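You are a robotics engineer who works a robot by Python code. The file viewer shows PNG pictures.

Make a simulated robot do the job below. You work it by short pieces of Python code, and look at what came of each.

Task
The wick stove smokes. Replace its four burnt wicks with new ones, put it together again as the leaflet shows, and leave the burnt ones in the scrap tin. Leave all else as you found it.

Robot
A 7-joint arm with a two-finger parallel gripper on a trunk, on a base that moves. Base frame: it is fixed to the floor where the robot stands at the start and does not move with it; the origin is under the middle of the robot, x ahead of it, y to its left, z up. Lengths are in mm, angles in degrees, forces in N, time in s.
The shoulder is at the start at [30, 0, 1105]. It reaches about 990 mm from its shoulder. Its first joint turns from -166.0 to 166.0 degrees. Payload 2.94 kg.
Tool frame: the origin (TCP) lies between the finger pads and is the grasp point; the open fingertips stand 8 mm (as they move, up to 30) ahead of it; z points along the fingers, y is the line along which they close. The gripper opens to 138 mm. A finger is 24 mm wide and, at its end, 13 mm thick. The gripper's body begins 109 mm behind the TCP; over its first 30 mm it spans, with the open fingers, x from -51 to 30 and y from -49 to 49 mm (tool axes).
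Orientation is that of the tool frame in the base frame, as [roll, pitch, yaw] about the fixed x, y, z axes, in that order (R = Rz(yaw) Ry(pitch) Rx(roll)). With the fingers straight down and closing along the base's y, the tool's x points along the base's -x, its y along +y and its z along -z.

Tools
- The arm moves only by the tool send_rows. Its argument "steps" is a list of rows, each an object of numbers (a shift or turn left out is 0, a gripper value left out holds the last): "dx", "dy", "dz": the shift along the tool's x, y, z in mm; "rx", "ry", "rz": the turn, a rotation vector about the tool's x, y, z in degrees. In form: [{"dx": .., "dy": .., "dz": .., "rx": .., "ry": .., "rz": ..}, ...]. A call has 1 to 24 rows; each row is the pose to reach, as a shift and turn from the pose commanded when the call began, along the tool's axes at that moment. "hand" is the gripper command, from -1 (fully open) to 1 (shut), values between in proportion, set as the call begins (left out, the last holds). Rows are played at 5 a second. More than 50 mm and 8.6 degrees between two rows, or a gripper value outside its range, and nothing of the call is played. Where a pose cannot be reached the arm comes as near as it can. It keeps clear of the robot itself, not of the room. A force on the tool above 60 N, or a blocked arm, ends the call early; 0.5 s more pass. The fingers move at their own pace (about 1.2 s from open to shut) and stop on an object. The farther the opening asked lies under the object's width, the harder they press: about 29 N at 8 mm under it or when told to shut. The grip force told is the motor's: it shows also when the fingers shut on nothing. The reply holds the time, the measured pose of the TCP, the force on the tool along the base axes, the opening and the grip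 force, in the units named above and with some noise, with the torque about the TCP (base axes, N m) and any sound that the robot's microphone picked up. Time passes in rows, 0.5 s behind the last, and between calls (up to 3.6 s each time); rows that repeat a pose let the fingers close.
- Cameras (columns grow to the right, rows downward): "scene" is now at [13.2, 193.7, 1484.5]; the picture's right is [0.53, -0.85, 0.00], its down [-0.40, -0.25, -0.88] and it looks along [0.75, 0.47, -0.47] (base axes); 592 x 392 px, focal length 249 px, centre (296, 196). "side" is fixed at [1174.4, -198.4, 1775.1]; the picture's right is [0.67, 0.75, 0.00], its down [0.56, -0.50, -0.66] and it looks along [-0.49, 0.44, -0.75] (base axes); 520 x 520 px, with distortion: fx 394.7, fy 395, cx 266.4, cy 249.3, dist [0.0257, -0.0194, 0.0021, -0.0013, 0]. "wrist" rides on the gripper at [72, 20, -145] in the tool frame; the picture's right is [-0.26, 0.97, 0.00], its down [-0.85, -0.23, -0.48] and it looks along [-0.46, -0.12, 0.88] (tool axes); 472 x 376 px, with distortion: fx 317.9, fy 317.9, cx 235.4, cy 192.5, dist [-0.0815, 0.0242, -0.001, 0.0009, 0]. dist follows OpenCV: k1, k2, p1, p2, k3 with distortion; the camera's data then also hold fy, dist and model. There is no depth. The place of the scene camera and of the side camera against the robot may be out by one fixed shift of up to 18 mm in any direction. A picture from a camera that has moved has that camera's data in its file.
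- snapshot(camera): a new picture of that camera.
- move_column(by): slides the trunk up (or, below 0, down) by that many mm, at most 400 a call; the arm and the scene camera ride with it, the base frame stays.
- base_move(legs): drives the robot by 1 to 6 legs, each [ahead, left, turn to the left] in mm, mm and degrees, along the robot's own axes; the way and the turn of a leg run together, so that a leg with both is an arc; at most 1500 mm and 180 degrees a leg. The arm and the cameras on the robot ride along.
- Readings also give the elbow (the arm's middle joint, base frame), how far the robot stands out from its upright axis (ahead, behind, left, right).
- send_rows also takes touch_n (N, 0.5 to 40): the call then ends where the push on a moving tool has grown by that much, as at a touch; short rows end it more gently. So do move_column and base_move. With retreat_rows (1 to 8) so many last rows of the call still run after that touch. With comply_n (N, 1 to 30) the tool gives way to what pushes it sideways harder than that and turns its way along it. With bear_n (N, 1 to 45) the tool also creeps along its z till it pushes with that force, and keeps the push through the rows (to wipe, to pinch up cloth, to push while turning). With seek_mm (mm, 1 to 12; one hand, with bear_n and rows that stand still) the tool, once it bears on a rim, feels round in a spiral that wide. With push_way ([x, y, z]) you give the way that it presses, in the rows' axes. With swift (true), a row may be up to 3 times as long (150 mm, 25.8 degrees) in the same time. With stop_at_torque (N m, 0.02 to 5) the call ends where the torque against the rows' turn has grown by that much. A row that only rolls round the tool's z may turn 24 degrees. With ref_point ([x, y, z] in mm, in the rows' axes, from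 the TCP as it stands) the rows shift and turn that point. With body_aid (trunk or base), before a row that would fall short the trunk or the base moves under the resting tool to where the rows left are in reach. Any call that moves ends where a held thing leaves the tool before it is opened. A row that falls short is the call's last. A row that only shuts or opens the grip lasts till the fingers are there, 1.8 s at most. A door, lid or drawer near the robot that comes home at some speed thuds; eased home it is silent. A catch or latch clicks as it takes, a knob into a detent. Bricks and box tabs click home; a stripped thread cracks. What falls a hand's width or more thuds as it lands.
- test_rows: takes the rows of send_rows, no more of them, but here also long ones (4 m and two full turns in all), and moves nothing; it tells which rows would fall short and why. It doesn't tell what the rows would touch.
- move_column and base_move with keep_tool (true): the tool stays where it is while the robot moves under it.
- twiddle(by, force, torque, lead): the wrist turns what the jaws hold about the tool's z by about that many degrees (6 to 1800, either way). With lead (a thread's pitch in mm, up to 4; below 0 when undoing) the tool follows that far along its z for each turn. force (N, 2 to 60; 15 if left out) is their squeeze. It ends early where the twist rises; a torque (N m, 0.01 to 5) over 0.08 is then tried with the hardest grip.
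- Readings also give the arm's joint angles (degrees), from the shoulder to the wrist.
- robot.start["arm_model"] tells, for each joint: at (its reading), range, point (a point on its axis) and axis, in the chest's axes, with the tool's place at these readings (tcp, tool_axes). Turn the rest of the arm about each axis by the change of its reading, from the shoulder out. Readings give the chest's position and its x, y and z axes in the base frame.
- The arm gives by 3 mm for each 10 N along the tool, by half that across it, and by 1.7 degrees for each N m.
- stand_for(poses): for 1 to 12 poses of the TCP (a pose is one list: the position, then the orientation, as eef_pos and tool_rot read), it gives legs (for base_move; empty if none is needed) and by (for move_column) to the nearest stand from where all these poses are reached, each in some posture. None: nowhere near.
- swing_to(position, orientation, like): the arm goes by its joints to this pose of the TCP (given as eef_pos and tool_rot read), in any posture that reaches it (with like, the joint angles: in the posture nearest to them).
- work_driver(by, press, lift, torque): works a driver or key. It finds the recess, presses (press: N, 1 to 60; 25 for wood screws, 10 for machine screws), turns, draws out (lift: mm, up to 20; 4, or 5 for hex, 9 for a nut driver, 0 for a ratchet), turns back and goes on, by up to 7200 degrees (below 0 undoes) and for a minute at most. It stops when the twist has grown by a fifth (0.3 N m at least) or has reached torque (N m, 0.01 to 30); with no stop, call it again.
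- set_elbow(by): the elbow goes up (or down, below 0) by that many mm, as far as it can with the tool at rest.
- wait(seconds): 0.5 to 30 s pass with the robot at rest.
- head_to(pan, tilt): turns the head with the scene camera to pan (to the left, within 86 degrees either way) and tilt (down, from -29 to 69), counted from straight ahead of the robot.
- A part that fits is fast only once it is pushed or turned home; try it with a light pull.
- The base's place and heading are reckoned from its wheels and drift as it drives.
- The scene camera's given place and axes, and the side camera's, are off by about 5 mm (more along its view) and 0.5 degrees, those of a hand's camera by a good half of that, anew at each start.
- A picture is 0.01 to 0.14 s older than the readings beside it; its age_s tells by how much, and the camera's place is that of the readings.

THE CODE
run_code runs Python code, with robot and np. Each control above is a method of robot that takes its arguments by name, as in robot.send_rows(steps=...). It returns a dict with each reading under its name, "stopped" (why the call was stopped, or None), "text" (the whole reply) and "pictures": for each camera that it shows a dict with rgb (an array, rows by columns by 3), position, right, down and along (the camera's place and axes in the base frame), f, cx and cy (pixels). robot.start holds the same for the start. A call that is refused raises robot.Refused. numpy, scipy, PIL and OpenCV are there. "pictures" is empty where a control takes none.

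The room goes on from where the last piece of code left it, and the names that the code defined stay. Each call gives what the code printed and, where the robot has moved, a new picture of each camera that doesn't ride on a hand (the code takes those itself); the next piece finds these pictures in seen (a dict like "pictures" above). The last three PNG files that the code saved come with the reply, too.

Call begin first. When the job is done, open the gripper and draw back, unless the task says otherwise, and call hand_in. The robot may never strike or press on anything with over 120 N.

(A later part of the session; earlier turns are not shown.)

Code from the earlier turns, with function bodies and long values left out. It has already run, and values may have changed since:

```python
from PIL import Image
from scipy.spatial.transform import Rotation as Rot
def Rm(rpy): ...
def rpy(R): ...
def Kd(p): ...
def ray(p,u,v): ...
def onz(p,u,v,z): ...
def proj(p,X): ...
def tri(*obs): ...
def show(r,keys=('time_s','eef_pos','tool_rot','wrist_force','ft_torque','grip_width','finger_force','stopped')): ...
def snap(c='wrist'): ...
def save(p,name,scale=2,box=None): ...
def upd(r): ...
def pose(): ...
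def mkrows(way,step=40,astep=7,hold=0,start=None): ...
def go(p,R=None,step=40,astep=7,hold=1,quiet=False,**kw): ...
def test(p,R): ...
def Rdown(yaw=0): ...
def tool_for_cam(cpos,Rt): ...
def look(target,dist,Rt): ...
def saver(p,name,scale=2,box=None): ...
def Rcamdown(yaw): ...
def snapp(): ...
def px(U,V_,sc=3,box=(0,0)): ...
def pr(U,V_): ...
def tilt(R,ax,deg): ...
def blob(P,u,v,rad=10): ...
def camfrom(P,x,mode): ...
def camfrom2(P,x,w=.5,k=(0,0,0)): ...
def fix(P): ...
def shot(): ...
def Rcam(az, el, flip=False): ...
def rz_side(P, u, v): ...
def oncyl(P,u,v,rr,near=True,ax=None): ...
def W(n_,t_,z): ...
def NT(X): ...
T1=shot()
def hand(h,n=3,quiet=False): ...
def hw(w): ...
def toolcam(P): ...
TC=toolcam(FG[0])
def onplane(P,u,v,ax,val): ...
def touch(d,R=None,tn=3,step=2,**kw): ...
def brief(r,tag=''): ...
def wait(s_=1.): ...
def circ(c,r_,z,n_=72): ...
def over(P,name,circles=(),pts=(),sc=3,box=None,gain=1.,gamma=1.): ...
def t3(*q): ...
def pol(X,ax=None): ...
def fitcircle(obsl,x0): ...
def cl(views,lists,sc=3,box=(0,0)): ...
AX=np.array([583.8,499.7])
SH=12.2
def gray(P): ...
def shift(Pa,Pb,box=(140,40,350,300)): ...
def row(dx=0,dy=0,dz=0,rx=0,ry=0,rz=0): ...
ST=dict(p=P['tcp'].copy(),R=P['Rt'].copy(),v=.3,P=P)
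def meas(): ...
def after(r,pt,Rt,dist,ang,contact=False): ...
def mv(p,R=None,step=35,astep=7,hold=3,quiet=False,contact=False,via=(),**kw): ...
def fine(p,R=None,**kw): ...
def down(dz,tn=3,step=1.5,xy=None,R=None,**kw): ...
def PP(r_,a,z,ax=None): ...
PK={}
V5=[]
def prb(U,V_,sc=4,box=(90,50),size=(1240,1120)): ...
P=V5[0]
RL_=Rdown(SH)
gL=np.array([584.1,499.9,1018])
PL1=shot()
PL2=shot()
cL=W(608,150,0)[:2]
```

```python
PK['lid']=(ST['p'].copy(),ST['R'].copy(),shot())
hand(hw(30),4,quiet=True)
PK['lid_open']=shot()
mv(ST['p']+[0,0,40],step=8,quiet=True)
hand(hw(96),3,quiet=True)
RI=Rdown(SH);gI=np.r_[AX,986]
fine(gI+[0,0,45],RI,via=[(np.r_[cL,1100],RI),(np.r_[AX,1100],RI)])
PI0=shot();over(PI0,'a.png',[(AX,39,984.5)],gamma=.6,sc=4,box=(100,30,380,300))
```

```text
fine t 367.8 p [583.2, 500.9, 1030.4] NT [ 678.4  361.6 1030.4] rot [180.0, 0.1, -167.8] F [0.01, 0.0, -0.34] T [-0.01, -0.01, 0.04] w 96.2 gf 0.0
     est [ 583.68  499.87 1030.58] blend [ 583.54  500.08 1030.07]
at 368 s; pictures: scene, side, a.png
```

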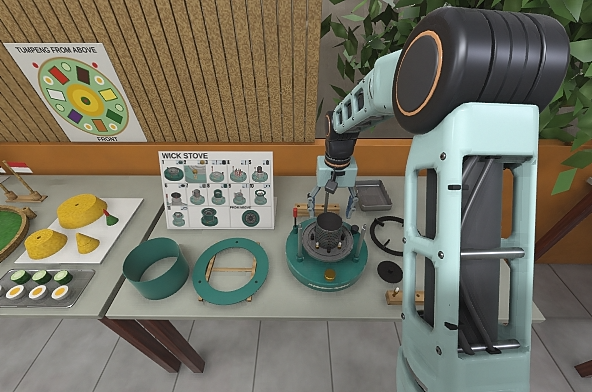

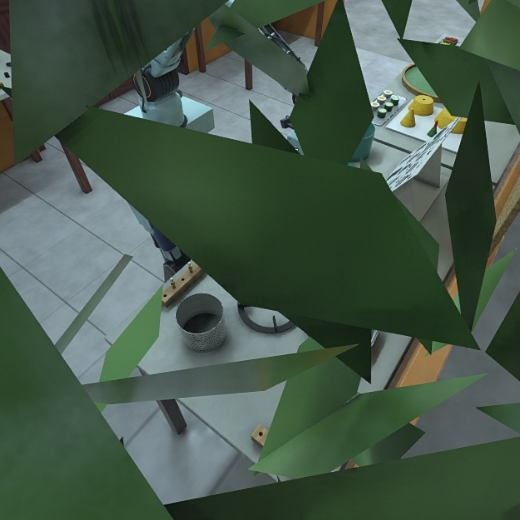

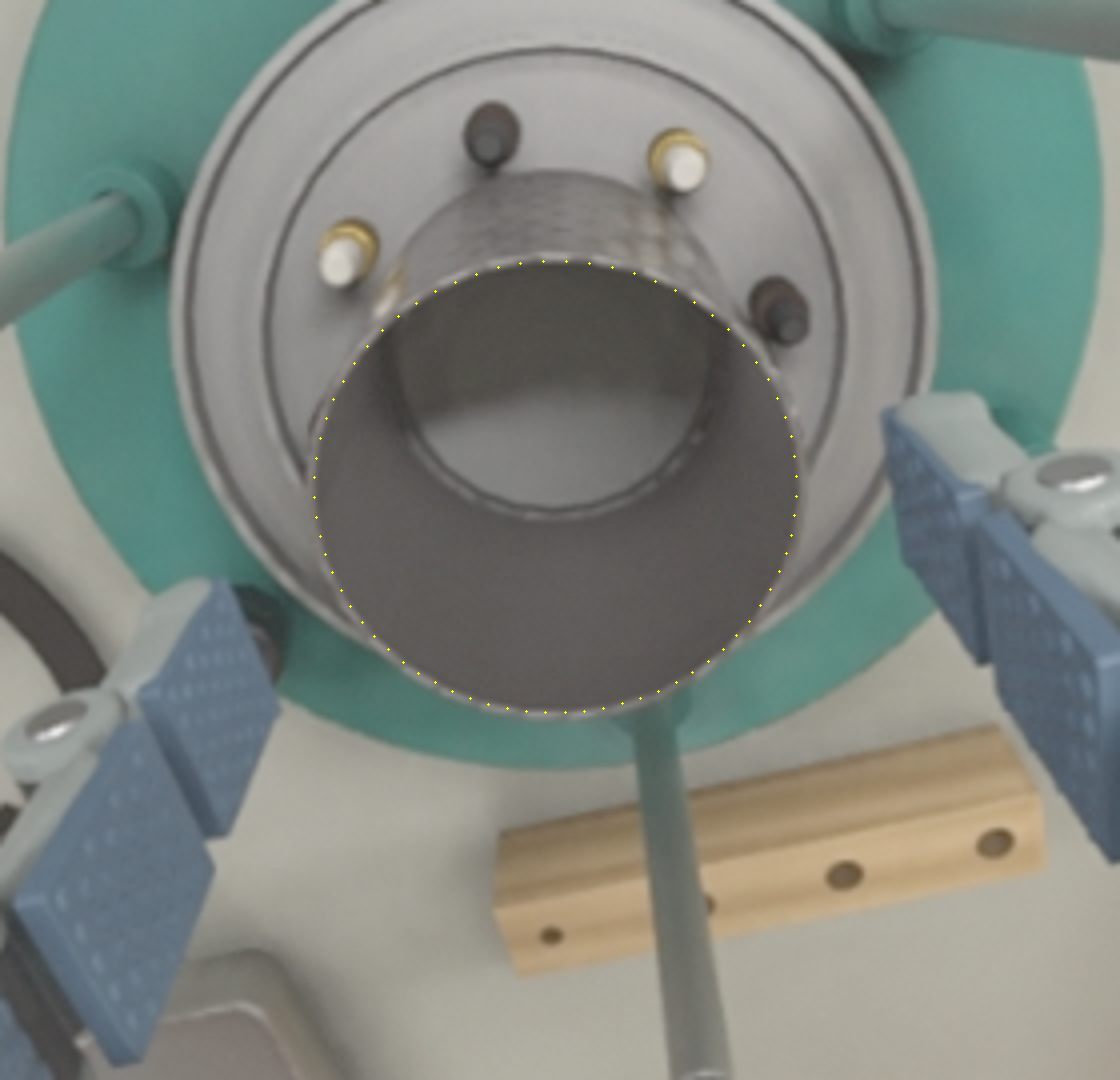

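```python
r=down(ST['p'][2]-986,tn=2.5,xy=AX,step=2.5)
assert not r['stopped']
r=hand(1,5);G_I=(ST['p'].copy(),ST['R'].copy());PI1=shot();print(ST['p'])
r=mv(ST['p']+[0,0,35],step=2.5,hold=4,contact=True)
PI2=shot();over(PI2,'a.png',[(AX,39,1019.5)],gamma=.6,sc=3,box=(80,20,400,320))
assert 70<r['grip_width']<85 and r['mean force'][2]>-3
cI=W(612,48,0)[:2]
mv(np.r_[AX,1145],RI,step=15,quiet=True)
mv(np.r_[cI,1145],RI,step=25,quiet=True)
mv(np.r_[cI,915],RI,step=22)
over(shot(),'b.png',gamma=.8,sc=2)
```

```text
mv t 372.2 p [582.6, 500.7, 985.3] NT [677.8 361.6 985.3] rot [180.0, 0.1, -167.8] F [-0.15, -0.19, 0.07] T [-0.02, 0.02, -0.01] w 96.2 gf 0.0
hand t 373.8 p [582.7, 500.7, 985.4] NT [677.9 361.5 985.4] rot [180.0, 0.1, -167.8] F [-0.2, 0.04, 0.31] T [0.03, -0.01, 0.0] w 81.1 gf 29.0
[583.71 499.86 985.8 ]
mv t 377.5 p [581.8, 499.5, 1019.9] NT [ 676.8  360.6 1019.9] rot [180.0, 0.1, -167.8] F [0.07, -0.14, -1.19] T [0.0, -0.03, 0.0] w 81.1 gf 28.8
mv t 386.2 p [585.8, 181.5, 913.0] NT [611.3  49.3 913. ] rot [179.9, 0.2, -167.7] F [-0.05, -0.23, -1.45] T [0.0, 0.02, -0.02] w 81.1 gf 29.4
at 386 s; pictures: scene, side, a.png, b.png
```

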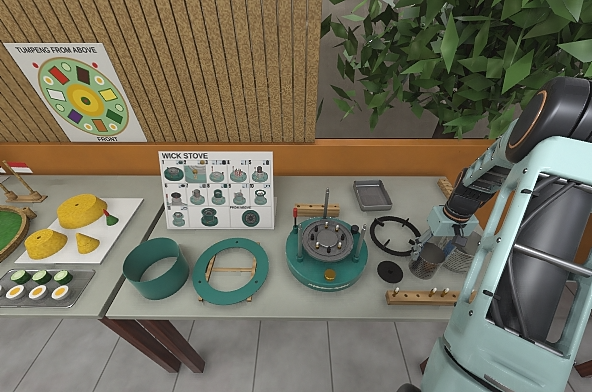

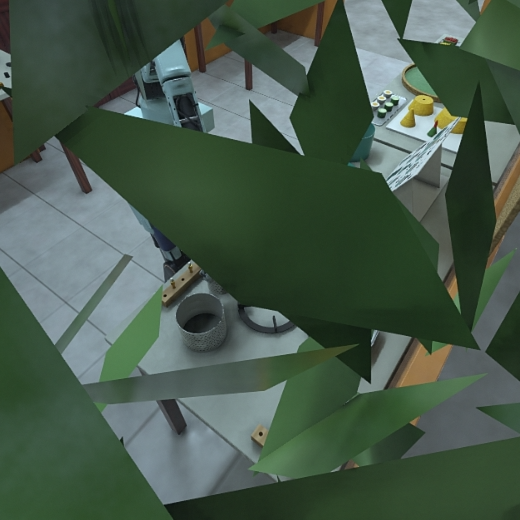

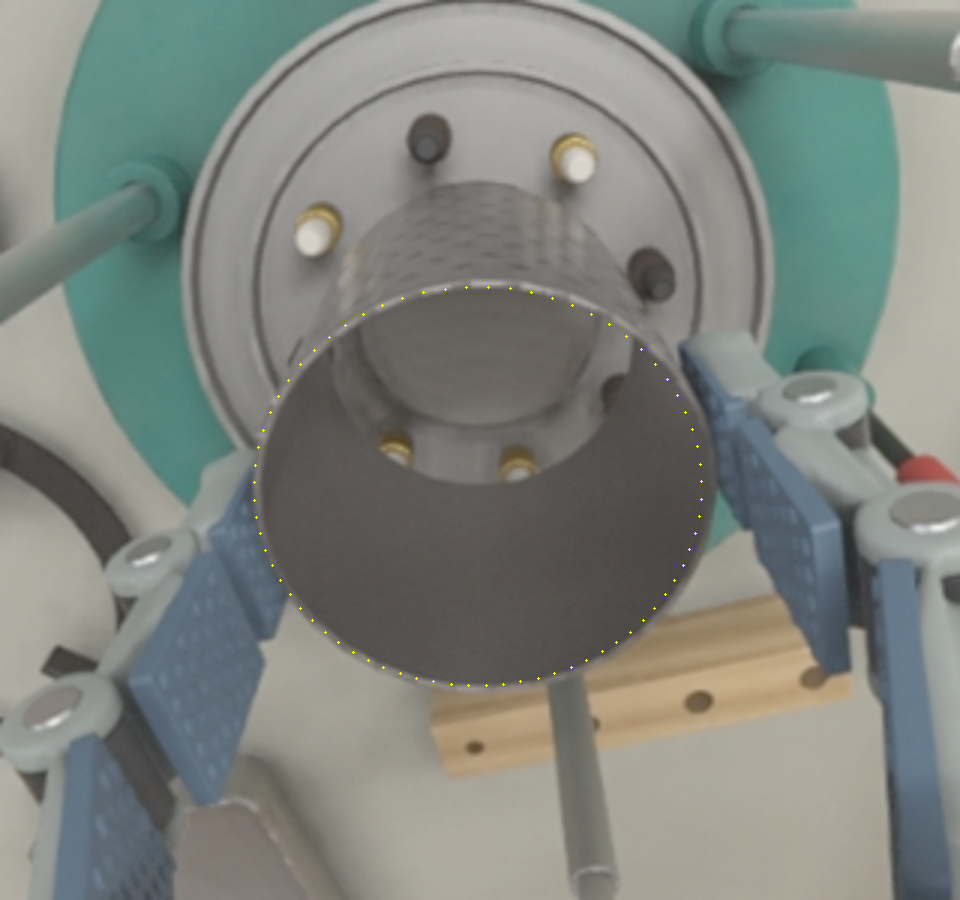

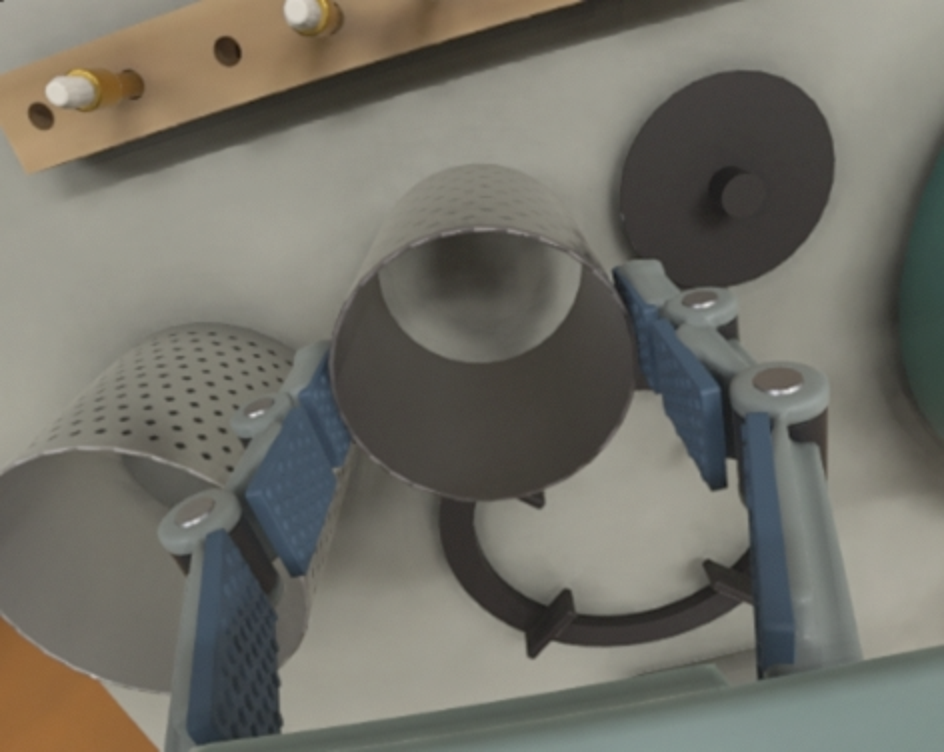

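```python
r=down(32,tn=2.5,xy=cI)
wait(.8)
PK['inner']=(ST['p'].copy(),ST['R'].copy(),shot())
hand(hw(96),4,quiet=True)
PK['inner_open']=shot()
mv(ST['p']+[0,0,50],step=8,quiet=True)
mv(np.r_[AX,1090],RI,via=[(np.r_[cI,1090],RI)],quiet=True)
hand(-1,3,quiet=True)
V6=[]
for i,yw in enumerate([27,-50,95]):
    R=Rdown(yw);pv=look(np.r_[AX,905],355,R);r=mv(pv,R,hold=4);V6.append(shot())
    over(V6[-1],'abc'[i]+'.png',gamma=.7,sc=6,box=(150,105,325,275))
```

```text
mv t 390.2 p [586.5, 181.3, 892.5] NT [611.9  49.  892.5] rot [180.0, 0.1, -167.7] F [-0.3, -0.4, -0.2] T [-0.04, 0.04, -0.01] w 81.1 gf 28.8
   > stopped in row 18: the force on the tool changed by as much as was asked; the commanded pose now lies on the row's line, as far along as the tool got
wait t 391.0 p [586.6, 181.3, 892.5] NT [612.   49.  892.5] rot [180.0, 0.1, -167.7] F [-0.23, 0.2, -0.11] T [-0.01, -0.03, -0.02] w 81.1 gf 28.9
mv t 400.7 p [491.0, 481.3, 1068.6] NT [ 584.2  362.6 1068.6] rot [-180.0, 0.2, -153.0] F [-0.09, -0.36, -0.3] T [0.02, 0.01, 0.04] w 137.9 gf 0.2
mv t 403.8 p [543.8, 585.4, 1073.4] NT [ 658.4  452.7 1073.4] rot [-179.8, 0.2, 130.1] F [0.18, 0.2, -0.04] T [-0.01, 0.0, -0.02] w 137.9 gf 0.1
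mv t 409.3 p [566.6, 407.8, 1072.3] NT [ 641.9  274.4 1072.3] rot [179.7, -0.2, -84.9] F [-0.15, -0.38, -0.06] T [0.02, 0.01, -0.02] w 137.9 gf 0.2
at 409 s; pictures: scene, side, a.png, b.png, c.png
```

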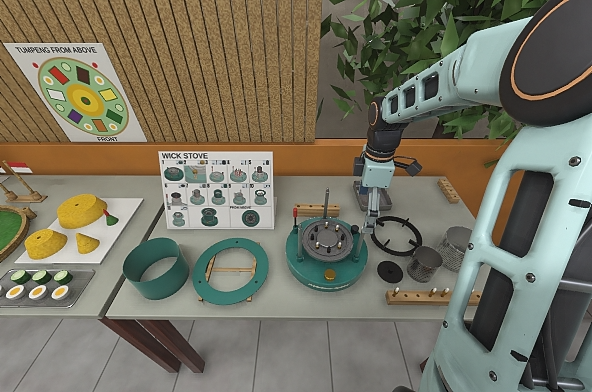

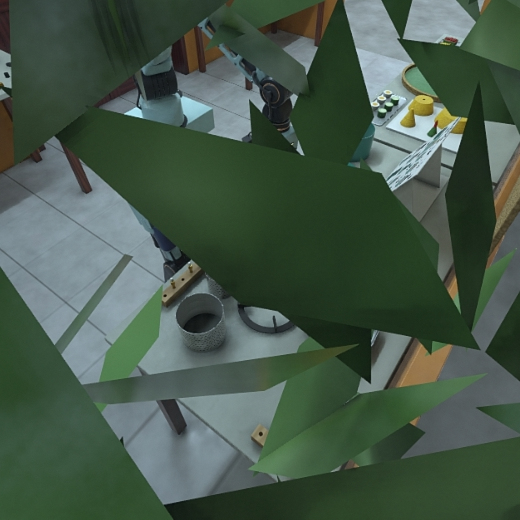

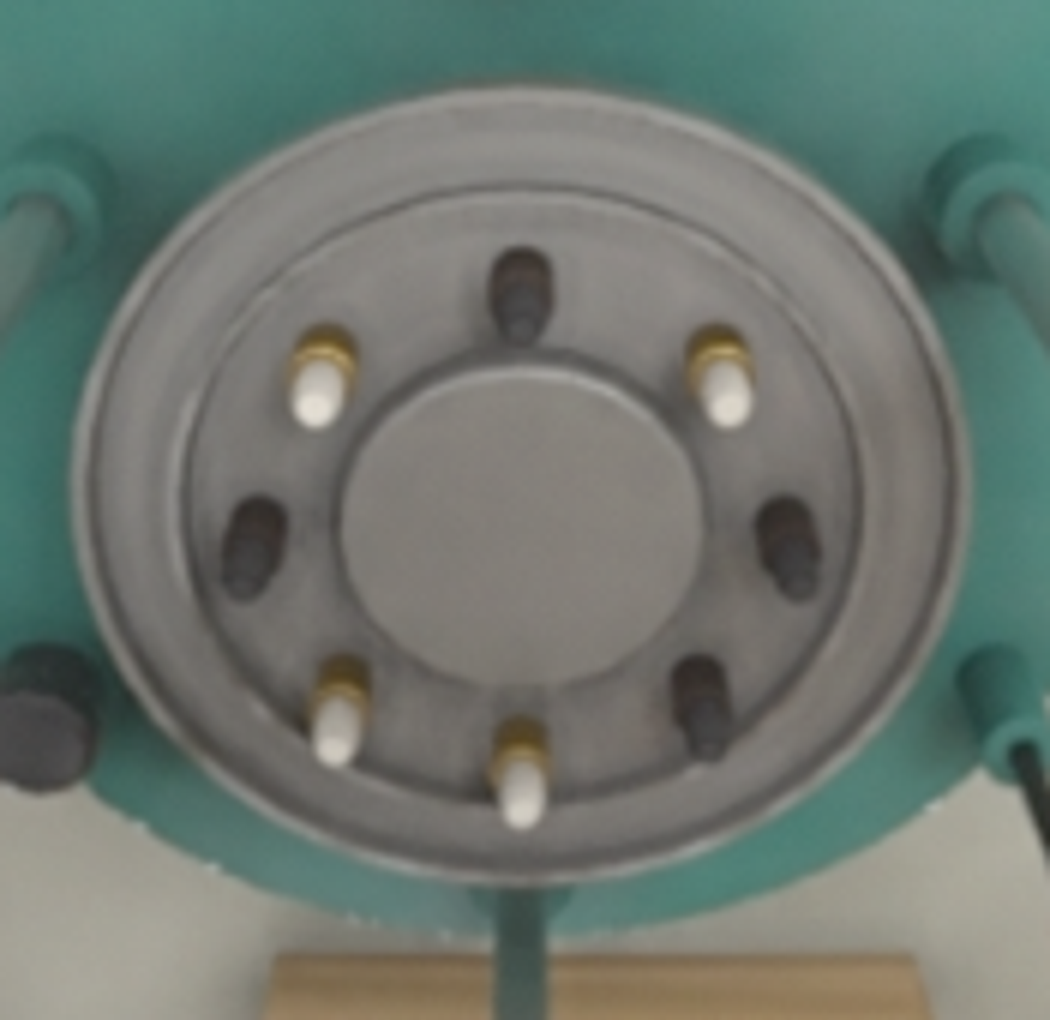

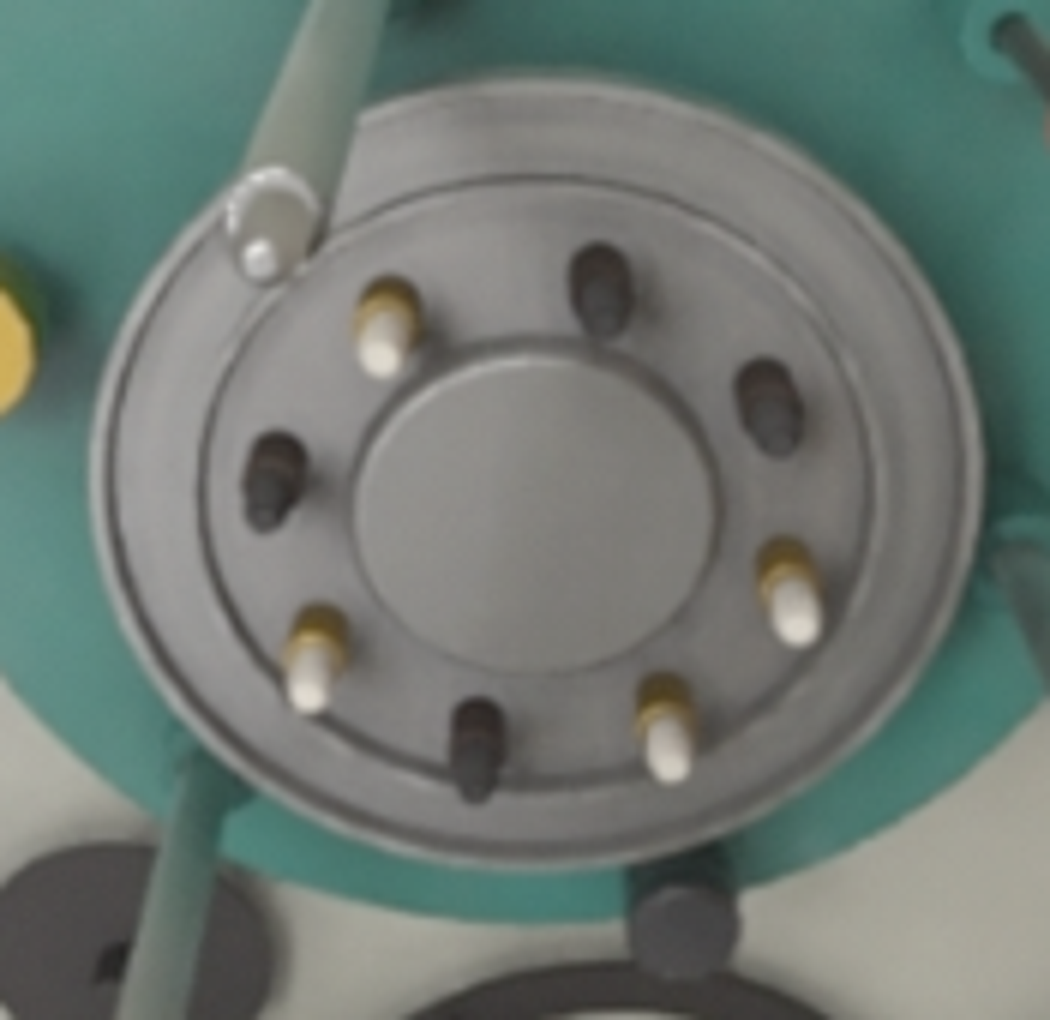

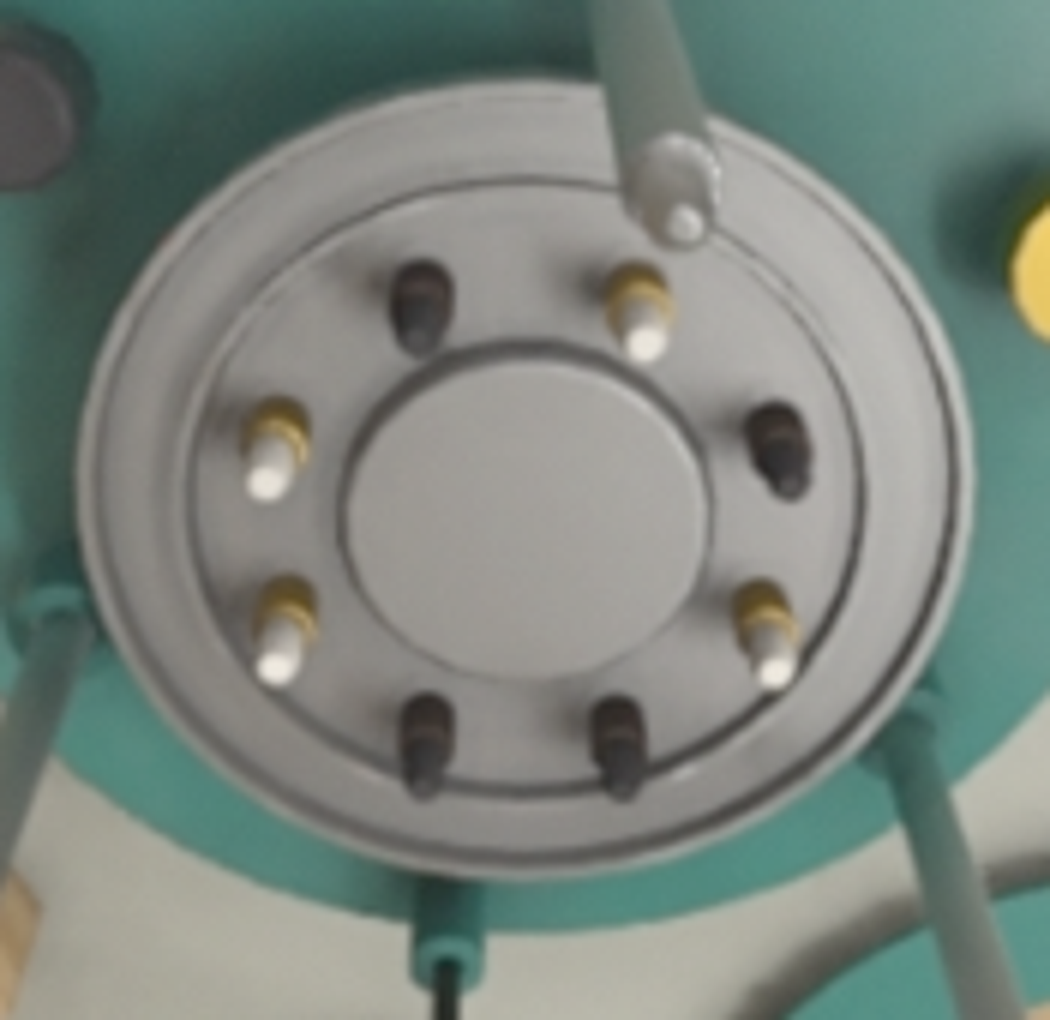

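```python
b=(150,105)
WK={192:[(520,328),(264,514),(791,484)],237:[(315,409),(310,695),(647,343)],282:[(243,585),(475,785),(418,339)],327:[(334,749),(670,765),(265,483)],12:[(521,811),(799,628),(275,667)],57:[(709,744),(778,441),(424,783)],102:[(799,585),(604,322),(624,784)],147:[(728,409),(382,361),(776,671)]}
for k,q in WK.items():
    X,e=tri(*cl(V6,[[a] for a in q],6,b));print(k,X,pol(X),e)
print('boss top',fitcircle(cl(V6,[[(523,367),(343,525),(703,525),(523,686)],[(536,353),(357,512),(714,512),(536,674)],[(527,360),(347,520),(708,520),(527,679)]],6,b),[584,499,35,898]))
print('dish out',fitcircle(cl(V6,[[(523,87),(73,490),(972,490),(523,886)],[(536,76),(90,480),(986,480),(536,871)],[(527,79),(77,485),(975,485),(527,880)]],6,b),[584,499,85,898]))
print('ridge dark',fitcircle(cl(V6,[[(523,187),(188,495),(860,495),(620,790)],[(536,177),(202,485),(872,485),(560,787)],[(527,180),(191,490),(862,490),(527,793)]],6,b),[584,499,65,896]))
print('dish dark',fitcircle(cl(V6,[[(523,104),(93,490),(950,490),(523,865)],[(536,94),(110,480),(966,480),(536,850)],[(527,98),(97,485),(953,485),(527,859)]],6,b),[584,499,80,896]))
for nme,q in dict(a=(521,236),b=(737,229),c=(511,466),d=(752,457)).items(): print('tin',nme,NT(onz(T1,*pr(*q),830)))
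for nme,q in dict(c=(525,495),d=(742,489)).items(): print('tinb',nme,NT(onz(T1,*pr(*q),800)))
```

```text
192 [535.18 489.01 919.77] [  49.78 -167.6   919.77] [0.51 0.36 0.38]
237 [556.58 457.8  921.17] [  49.96 -123.01  921.17] [0.34 0.58 0.52]
282 [594.2  450.94 919.54] [ 49.86 -77.96 919.54] [0.68 0.4  0.36]
327 [625.49 472.46 920.84] [ 49.8  -33.16 920.84] [0.42 0.13 0.38]
12 [632.6  509.84 920.57] [ 49.85  11.74 920.57] [0.58 0.2  0.44]
57 [610.91 541.2  919.23] [ 49.57  56.85 919.23] [0.55 0.4  0.31]
102 [573.48 548.05 919.39] [ 49.44 102.05 919.39] [0.26 0.42 0.37]
147 [542.03 526.23 921.25] [ 49.48 147.59 921.25] [0.37 0.52 0.37]
boss top (array([583.77, 499.56,  34.06, 900.65]), np.float64(0.31454516104241637))
dish out (array([584.12, 499.55,  84.98, 899.15]), np.float64(0.3323335039075215))
ridge dark (array([584.01, 499.54,  65.04, 895.25]), np.float64(0.9494457497875595))
dish dark (array([584.19, 499.52,  81.42, 896.72]), np.float64(0.4059497963180569))
tin a [1062.53  198.46  830.  ]
tin b [1069.5    67.11  830.  ]
tin c [895.61 186.71 830.  ]
tin d [902.19  61.35 830.  ]
tinb c [896.31 184.24 800.  ]
tinb d [901.1   65.39 800.  ]
at 409 s; pictures: none, as the robot has not moved
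```

```python
AX=np.array([583.9,499.55]);SH=12.15
def wk(k,z): return PP(49.8,SH+45*round((k-12)/45),z)
def Rtan(k):
    a=SH+45*round((k-12)/45)
    return Rdown({192:SH,282:SH+90,102:SH-90,57:SH+45}[k])
hand(hw(20),6,quiet=True)
k=192;R=Rtan(k)
mv(wk(k,1075),R,quiet=True)
fine(wk(k,962),R,step=20)
over(shot(),'a.png',[(wk(k,0),6,906.5)],[wk(k,921)],gamma=.7,sc=6,box=(150,90,325,260))
r=down(ST['p'][2]-927.8,tn=2.5,xy=wk(k,0)[:2],step=2)
PW0=shot();over(PW0,'b.png',[(wk(k,0),6,906.5)],[wk(k,921)],gamma=.7,sc=6,box=(150,90,325,260));print(ST['p'],PW0['tcp'])
```

```text
fine t 417.6 p [534.3, 489.6, 961.3] NT [628.2 361.3 961.3] rot [-179.9, 0.0, -167.9] F [0.27, 0.16, 0.2] T [-0.02, -0.01, -0.01] w 19.9 gf 0.2
     est [534.98 489.34 961.52] blend [534.61 489.78 960.73]
mv t 421.8 p [536.7, 490.6, 929.2] NT [630.8 361.7 929.2] rot [-179.9, -0.1, -167.9] F [-0.17, 0.35, -0.28] T [0.0, 0.03, -0.02] w 19.9 gf 0.1
[535.45 489.34 928.08] [535.94 489.91 928.64]
at 422 s; pictures: scene, side, a.png, b.png
```

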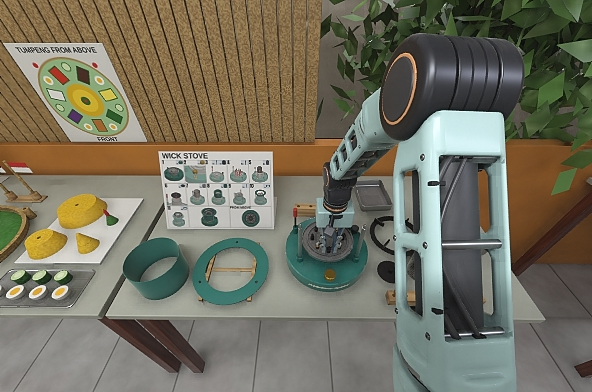

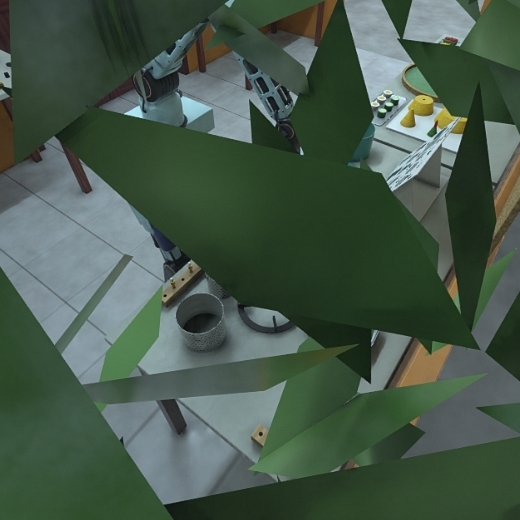

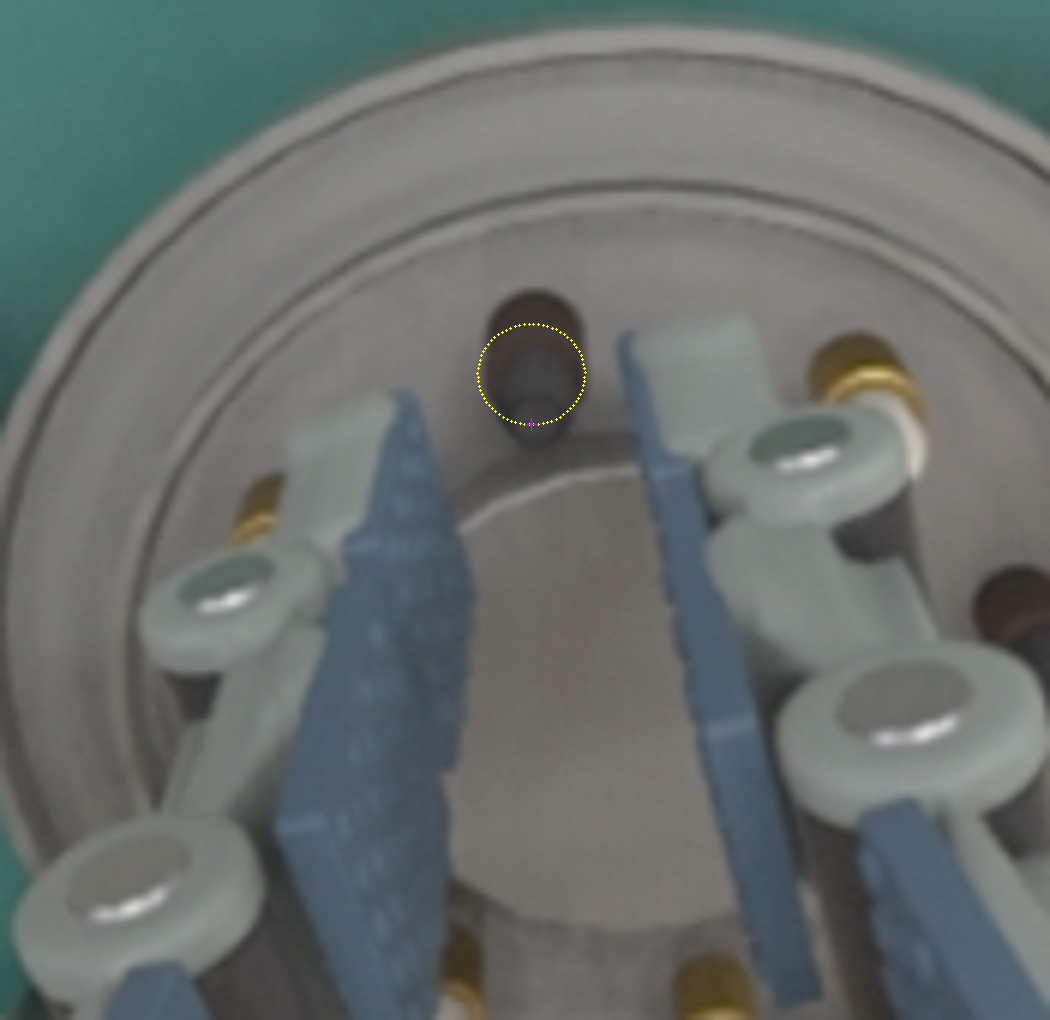

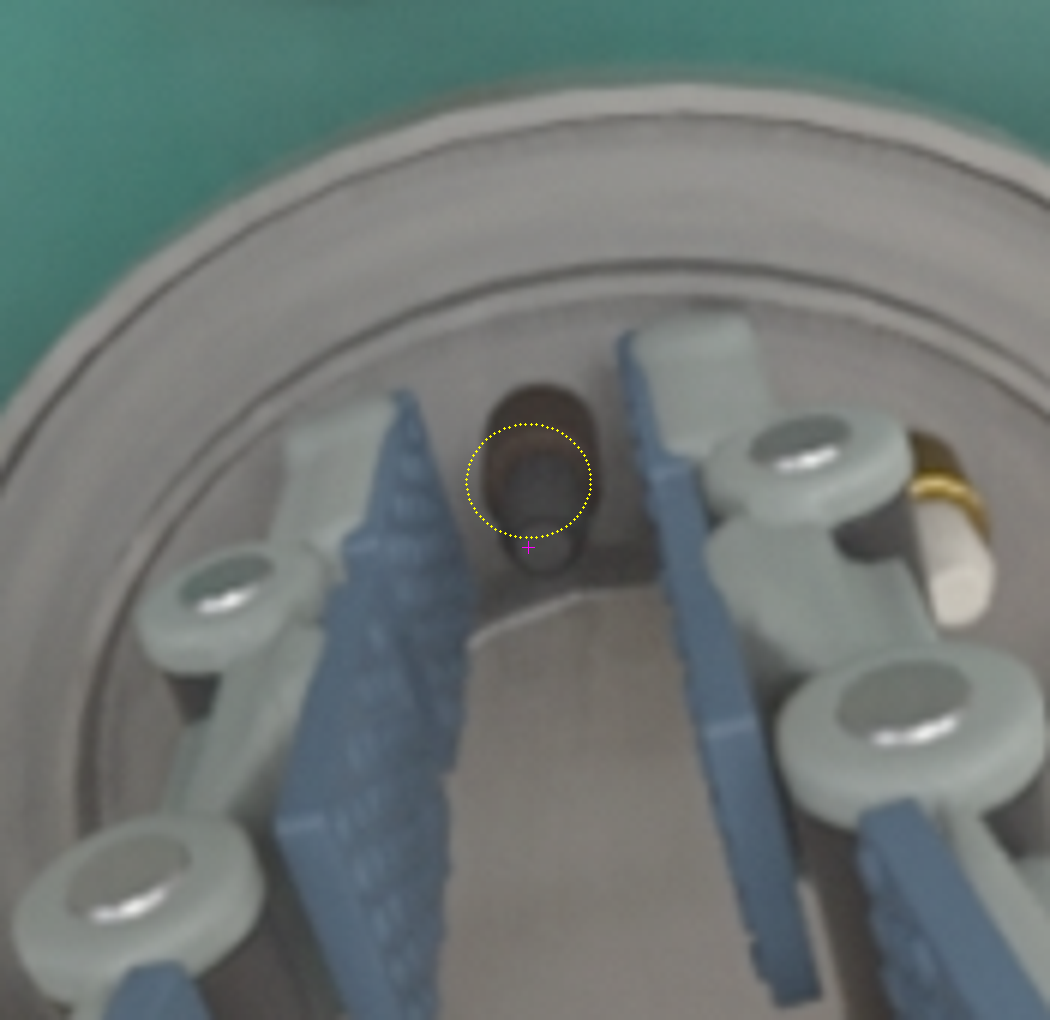

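```python
WB=(150,90,325,260)
r=hand(1,5);PW1=shot();over(PW1,'a.png',gamma=.7,sc=6,box=WB)
for d in [1,1,2,3,5]:
    r=mv(ST['p']+[0,0,d],step=1,hold=3,contact=True)
    if r['mean force'][2]<-15: break
over(shot(),'b.png',gamma=.7,sc=6,box=WB)
```

```text
hand t 423.4 p [536.7, 490.6, 929.2] NT [630.8 361.7 929.2] rot [-179.9, -0.1, -167.9] F [-0.09, -0.04, -0.04] T [-0.03, -0.01, 0.01] w 12.0 gf 29.2
mv t 424.3 p [536.3, 490.2, 931.3] NT [630.3 361.4 931.3] rot [-179.9, -0.1, -167.9] F [-0.04, -0.22, -0.28] T [0.01, 0.0, -0.03] w 12.0 gf 28.8
mv t 425.2 p [536.4, 489.7, 931.2] NT [630.3 360.9 931.2] rot [-179.8, -0.1, -167.9] F [-0.25, -0.61, -0.2] T [-0.04, 0.04, 0.01] w 12.0 gf 29.2
mv t 426.3 p [535.2, 489.7, 931.9] NT [629.1 361.2 931.9] rot [-179.9, -0.1, -167.9] F [0.07, -0.26, 0.02] T [-0.03, 0.0, -0.02] w 12.0 gf 29.1
mv t 427.6 p [535.5, 488.9, 935.2] NT [629.3 360.3 935.2] rot [-179.9, 0.0, -167.9] F [-0.01, -0.34, -0.17] T [0.0, -0.04, 0.01] w 12.0 gf 29.3
mv t 429.3 p [534.9, 490.7, 941.2] NT [629.1 362.2 941.2] rot [-179.9, -0.1, -167.9] F [0.0, -0.34, -0.05] T [-0.02, 0.02, 0.02] w 12.0 gf 28.9
at 429 s; pictures: scene, side, a.png, b.png
```

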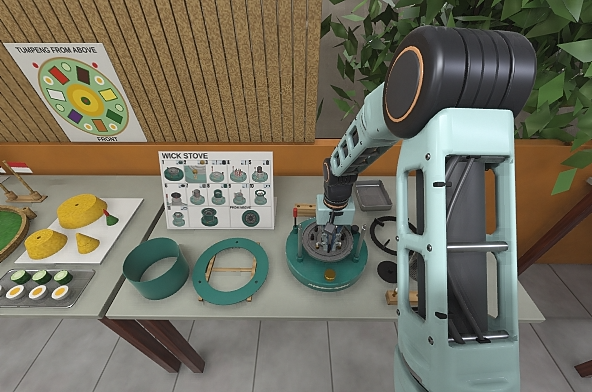

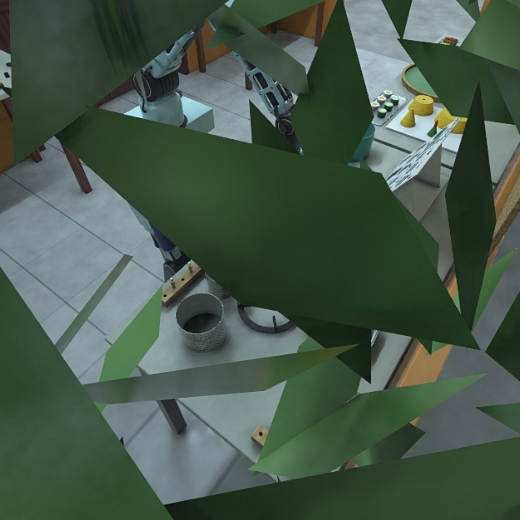

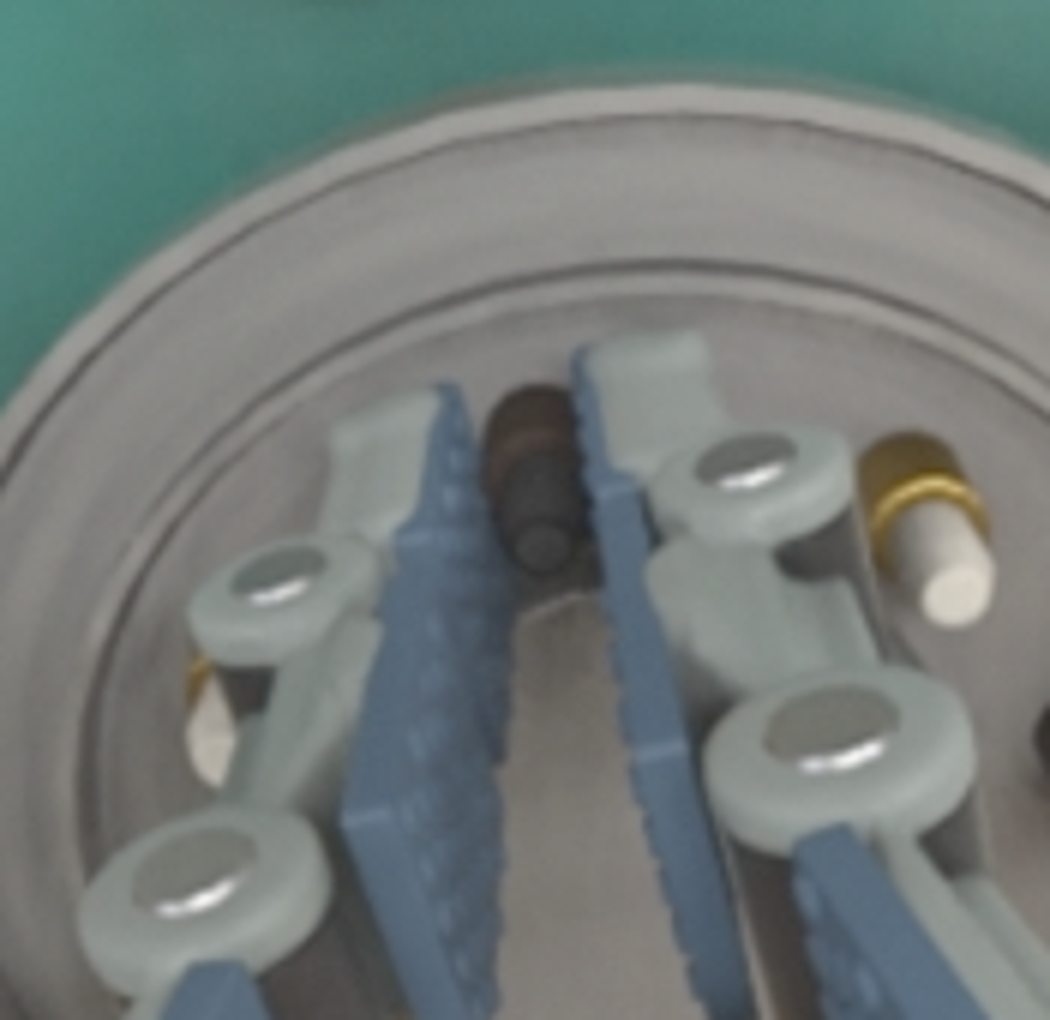

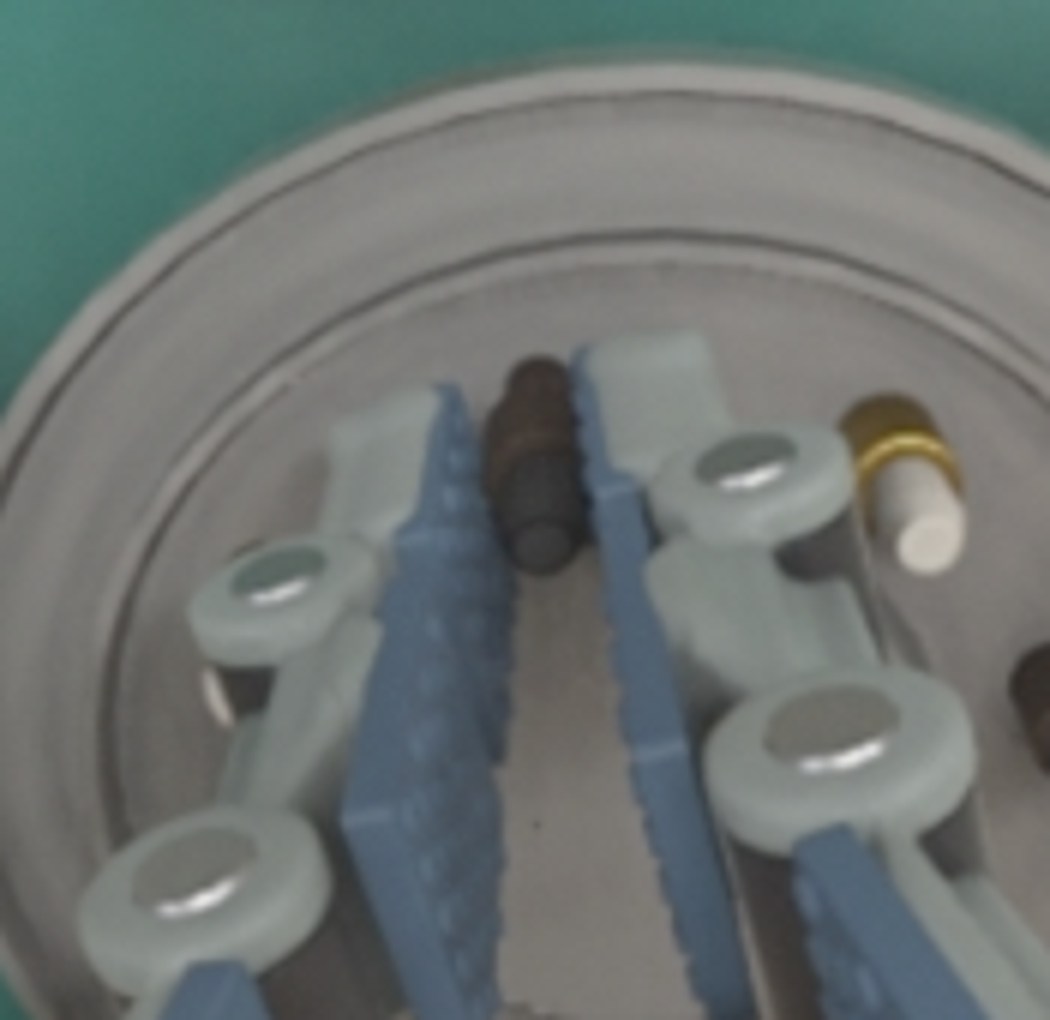

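```python
r=mv(wk(k,968),R,step=3,touch_n=4);PW2=shot();over(PW2,'a.png',[(wk(k,0),4.5,894)],gamma=.7,sc=6,box=WB)
r=mv(wk(k,990),R,step=5);PW3=shot();over(PW3,'b.png',[(wk(k,0),4.5,894)],gamma=.7,sc=6,box=WB)
def Rtilt(az,tl):  # fingers lean toward azimuth az by tl degrees; camera underneath
    ax=np.array([-np.sin(np.radians(az)),np.cos(np.radians(az)),0])
    return Rot.from_rotvec(-ax*np.radians(tl)).as_matrix()@Rdown(az)
RD=Rtilt(SH-4,45);print(RD[:,2])
for e in [W(1020,105,806),W(960,150,806)]: test(e-RD[:,2]*62,RD)
```

```text
mv t 432.1 p [536.3, 489.3, 968.3] NT [630.1 360.5 968.3] rot [-179.9, -0.1, -167.9] F [-0.14, -0.07, 0.07] T [-0.01, -0.01, 0.01] w 12.0 gf 29.4
mv t 433.8 p [534.8, 490.4, 990.6] NT [628.9 361.9 990.6] rot [-179.9, -0.1, -167.9] F [-0.16, 0.07, -0.28] T [-0.03, -0.02, -0.03] w 12.0 gf 28.8
[ 0.7   0.1  -0.71]
every row is in reach
every row is in reach
at 434 s; pictures: scene, side, a.png, b.png
```

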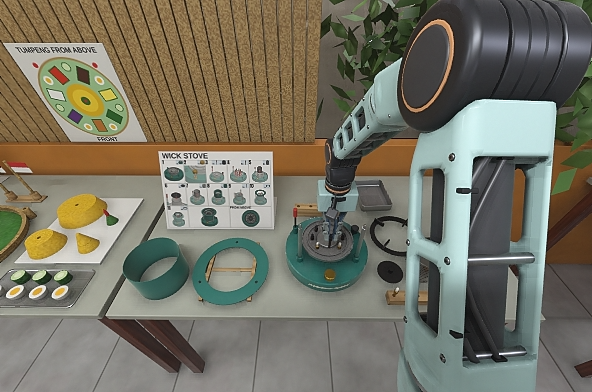

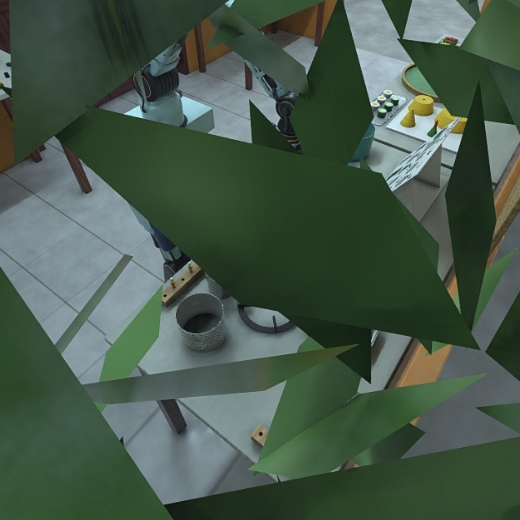

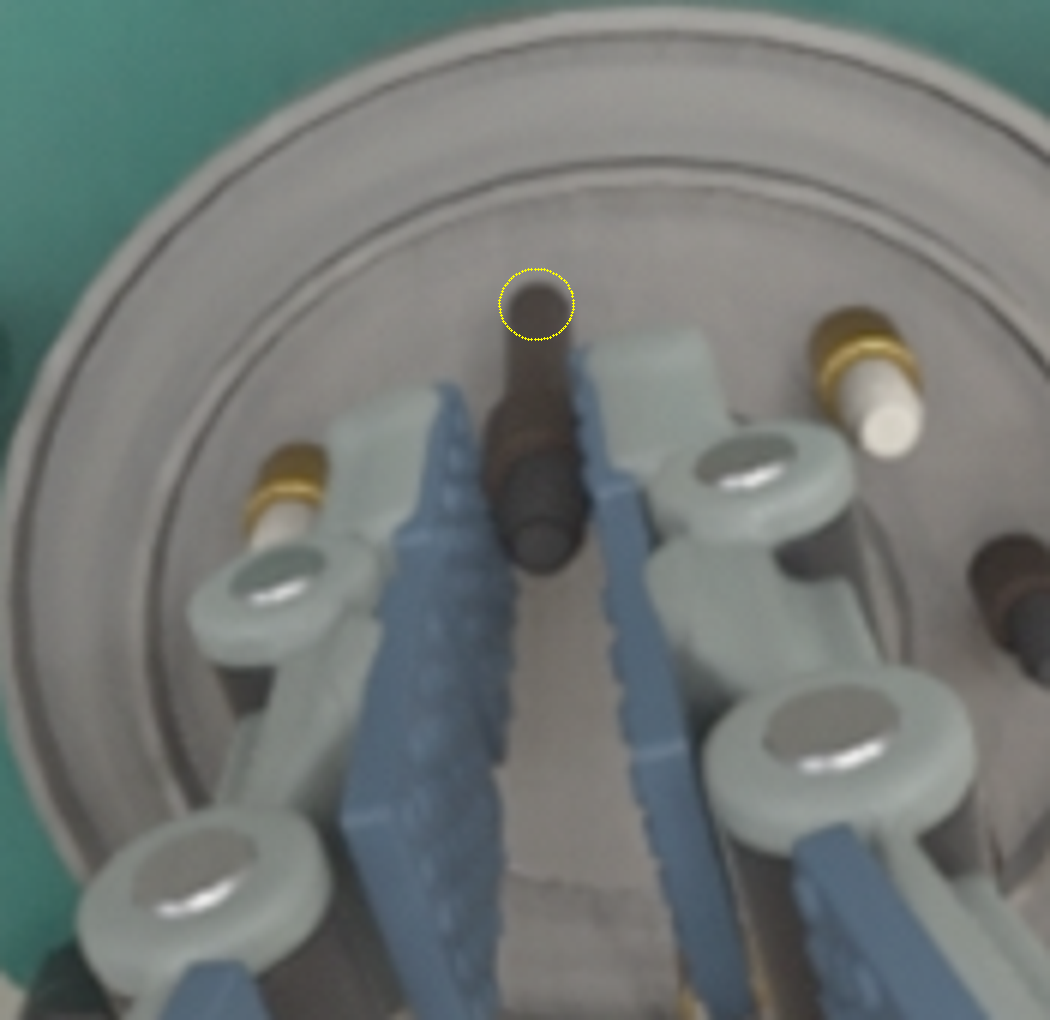

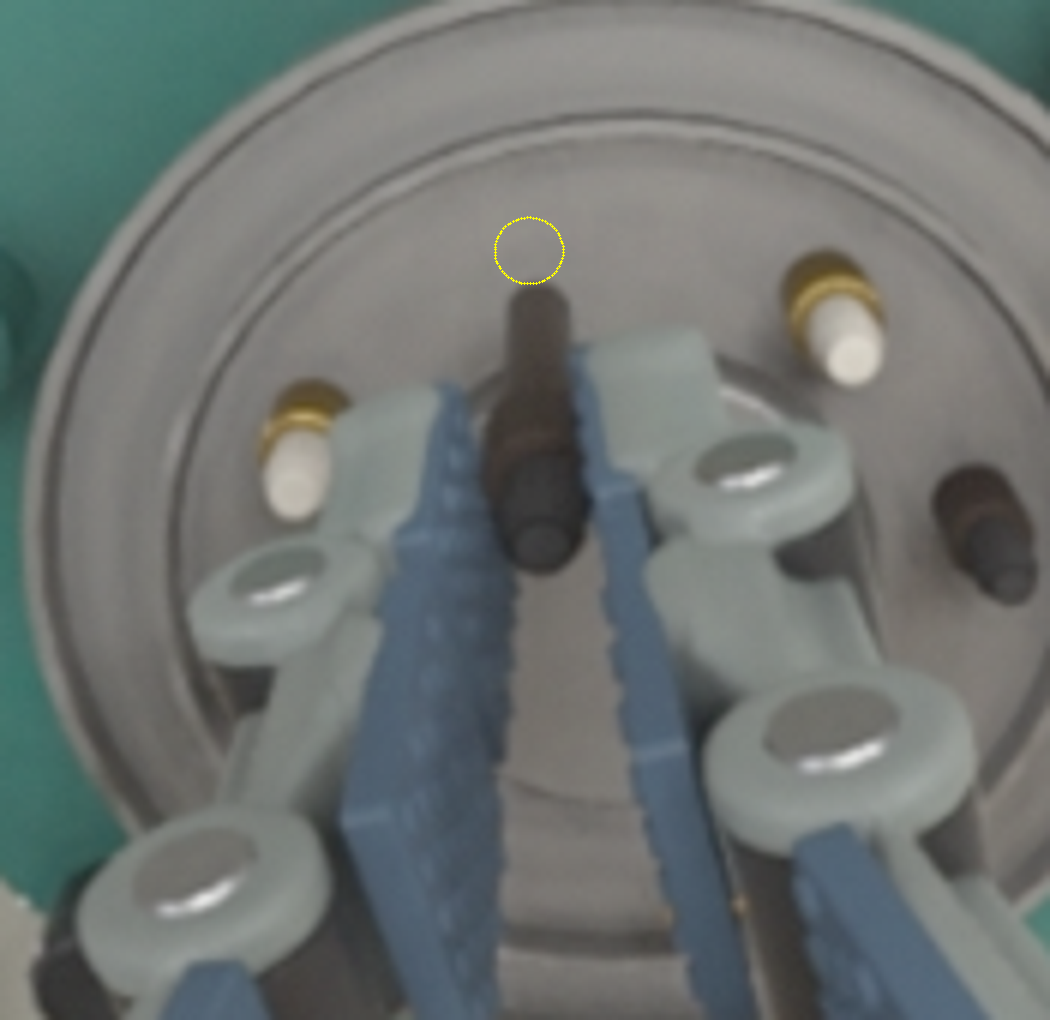

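```python
print('tip',onplane(TC,*px(545,548,6,WB[:2]),2,928-920), 'stem end',onplane(TC,*px(539,310,6,WB[:2]),0,0))
print('stem w',onplane(TC,*px(508,330,6,WB[:2]),2,65),onplane(TC,*px(569,330,6,WB[:2]),2,65))
def enh(Ps,name,box,sc=10,lo=2,hi=98):
    a=np.mean([P['rgb'].astype(float) for P in Ps],0)[box[1]:box[3],box[0]:box[2]]
    l,h=np.percentile(a,lo),np.percentile(a,hi);a=np.clip((a-l)/(h-l),0,1)*255
    Image.fromarray(a.astype(np.uint8)).resize((a.shape[1]*sc,a.shape[0]*sc),Image.BICUBIC).save(name)
mv(wk(k,1010),R,quiet=True)
enh([shot() for i in range(4)],'a.png',(210,105,270,150),14,15,99.5)
mv(wk(k,1130),R,quiet=True)
e=W(1020,108,860);pD=e-RD[:,2]*68
r=mv(pD,RD,via=[(W(700,150,1100),Rtilt(SH-4,20))],step=28);print(r['joint angles'])
PD=shot();over(PD,None,gamma=.8,sc=2.5).rotate(180).save('b.png')
```

```text
tip [0.31 0.72 8.  ] stem end [ 0.    0.33 74.26]
stem w [ 1.66 -3.01 65.  ] [-0.16  3.87 65.  ]
mv t 441.1 p [923.7, 320.4, 908.4] NT [971.3 111.2 908.4] rot [-179.9, 45.0, -171.7] F [1.1, -0.24, -0.15] T [0.01, -0.01, 0.03] w 12.0 gf 29.3
[24.9, 72.2, 15.2, 56.5, 4.9, 8.9, -26.3]
at 441 s; pictures: scene, side, a.png, b.png
```

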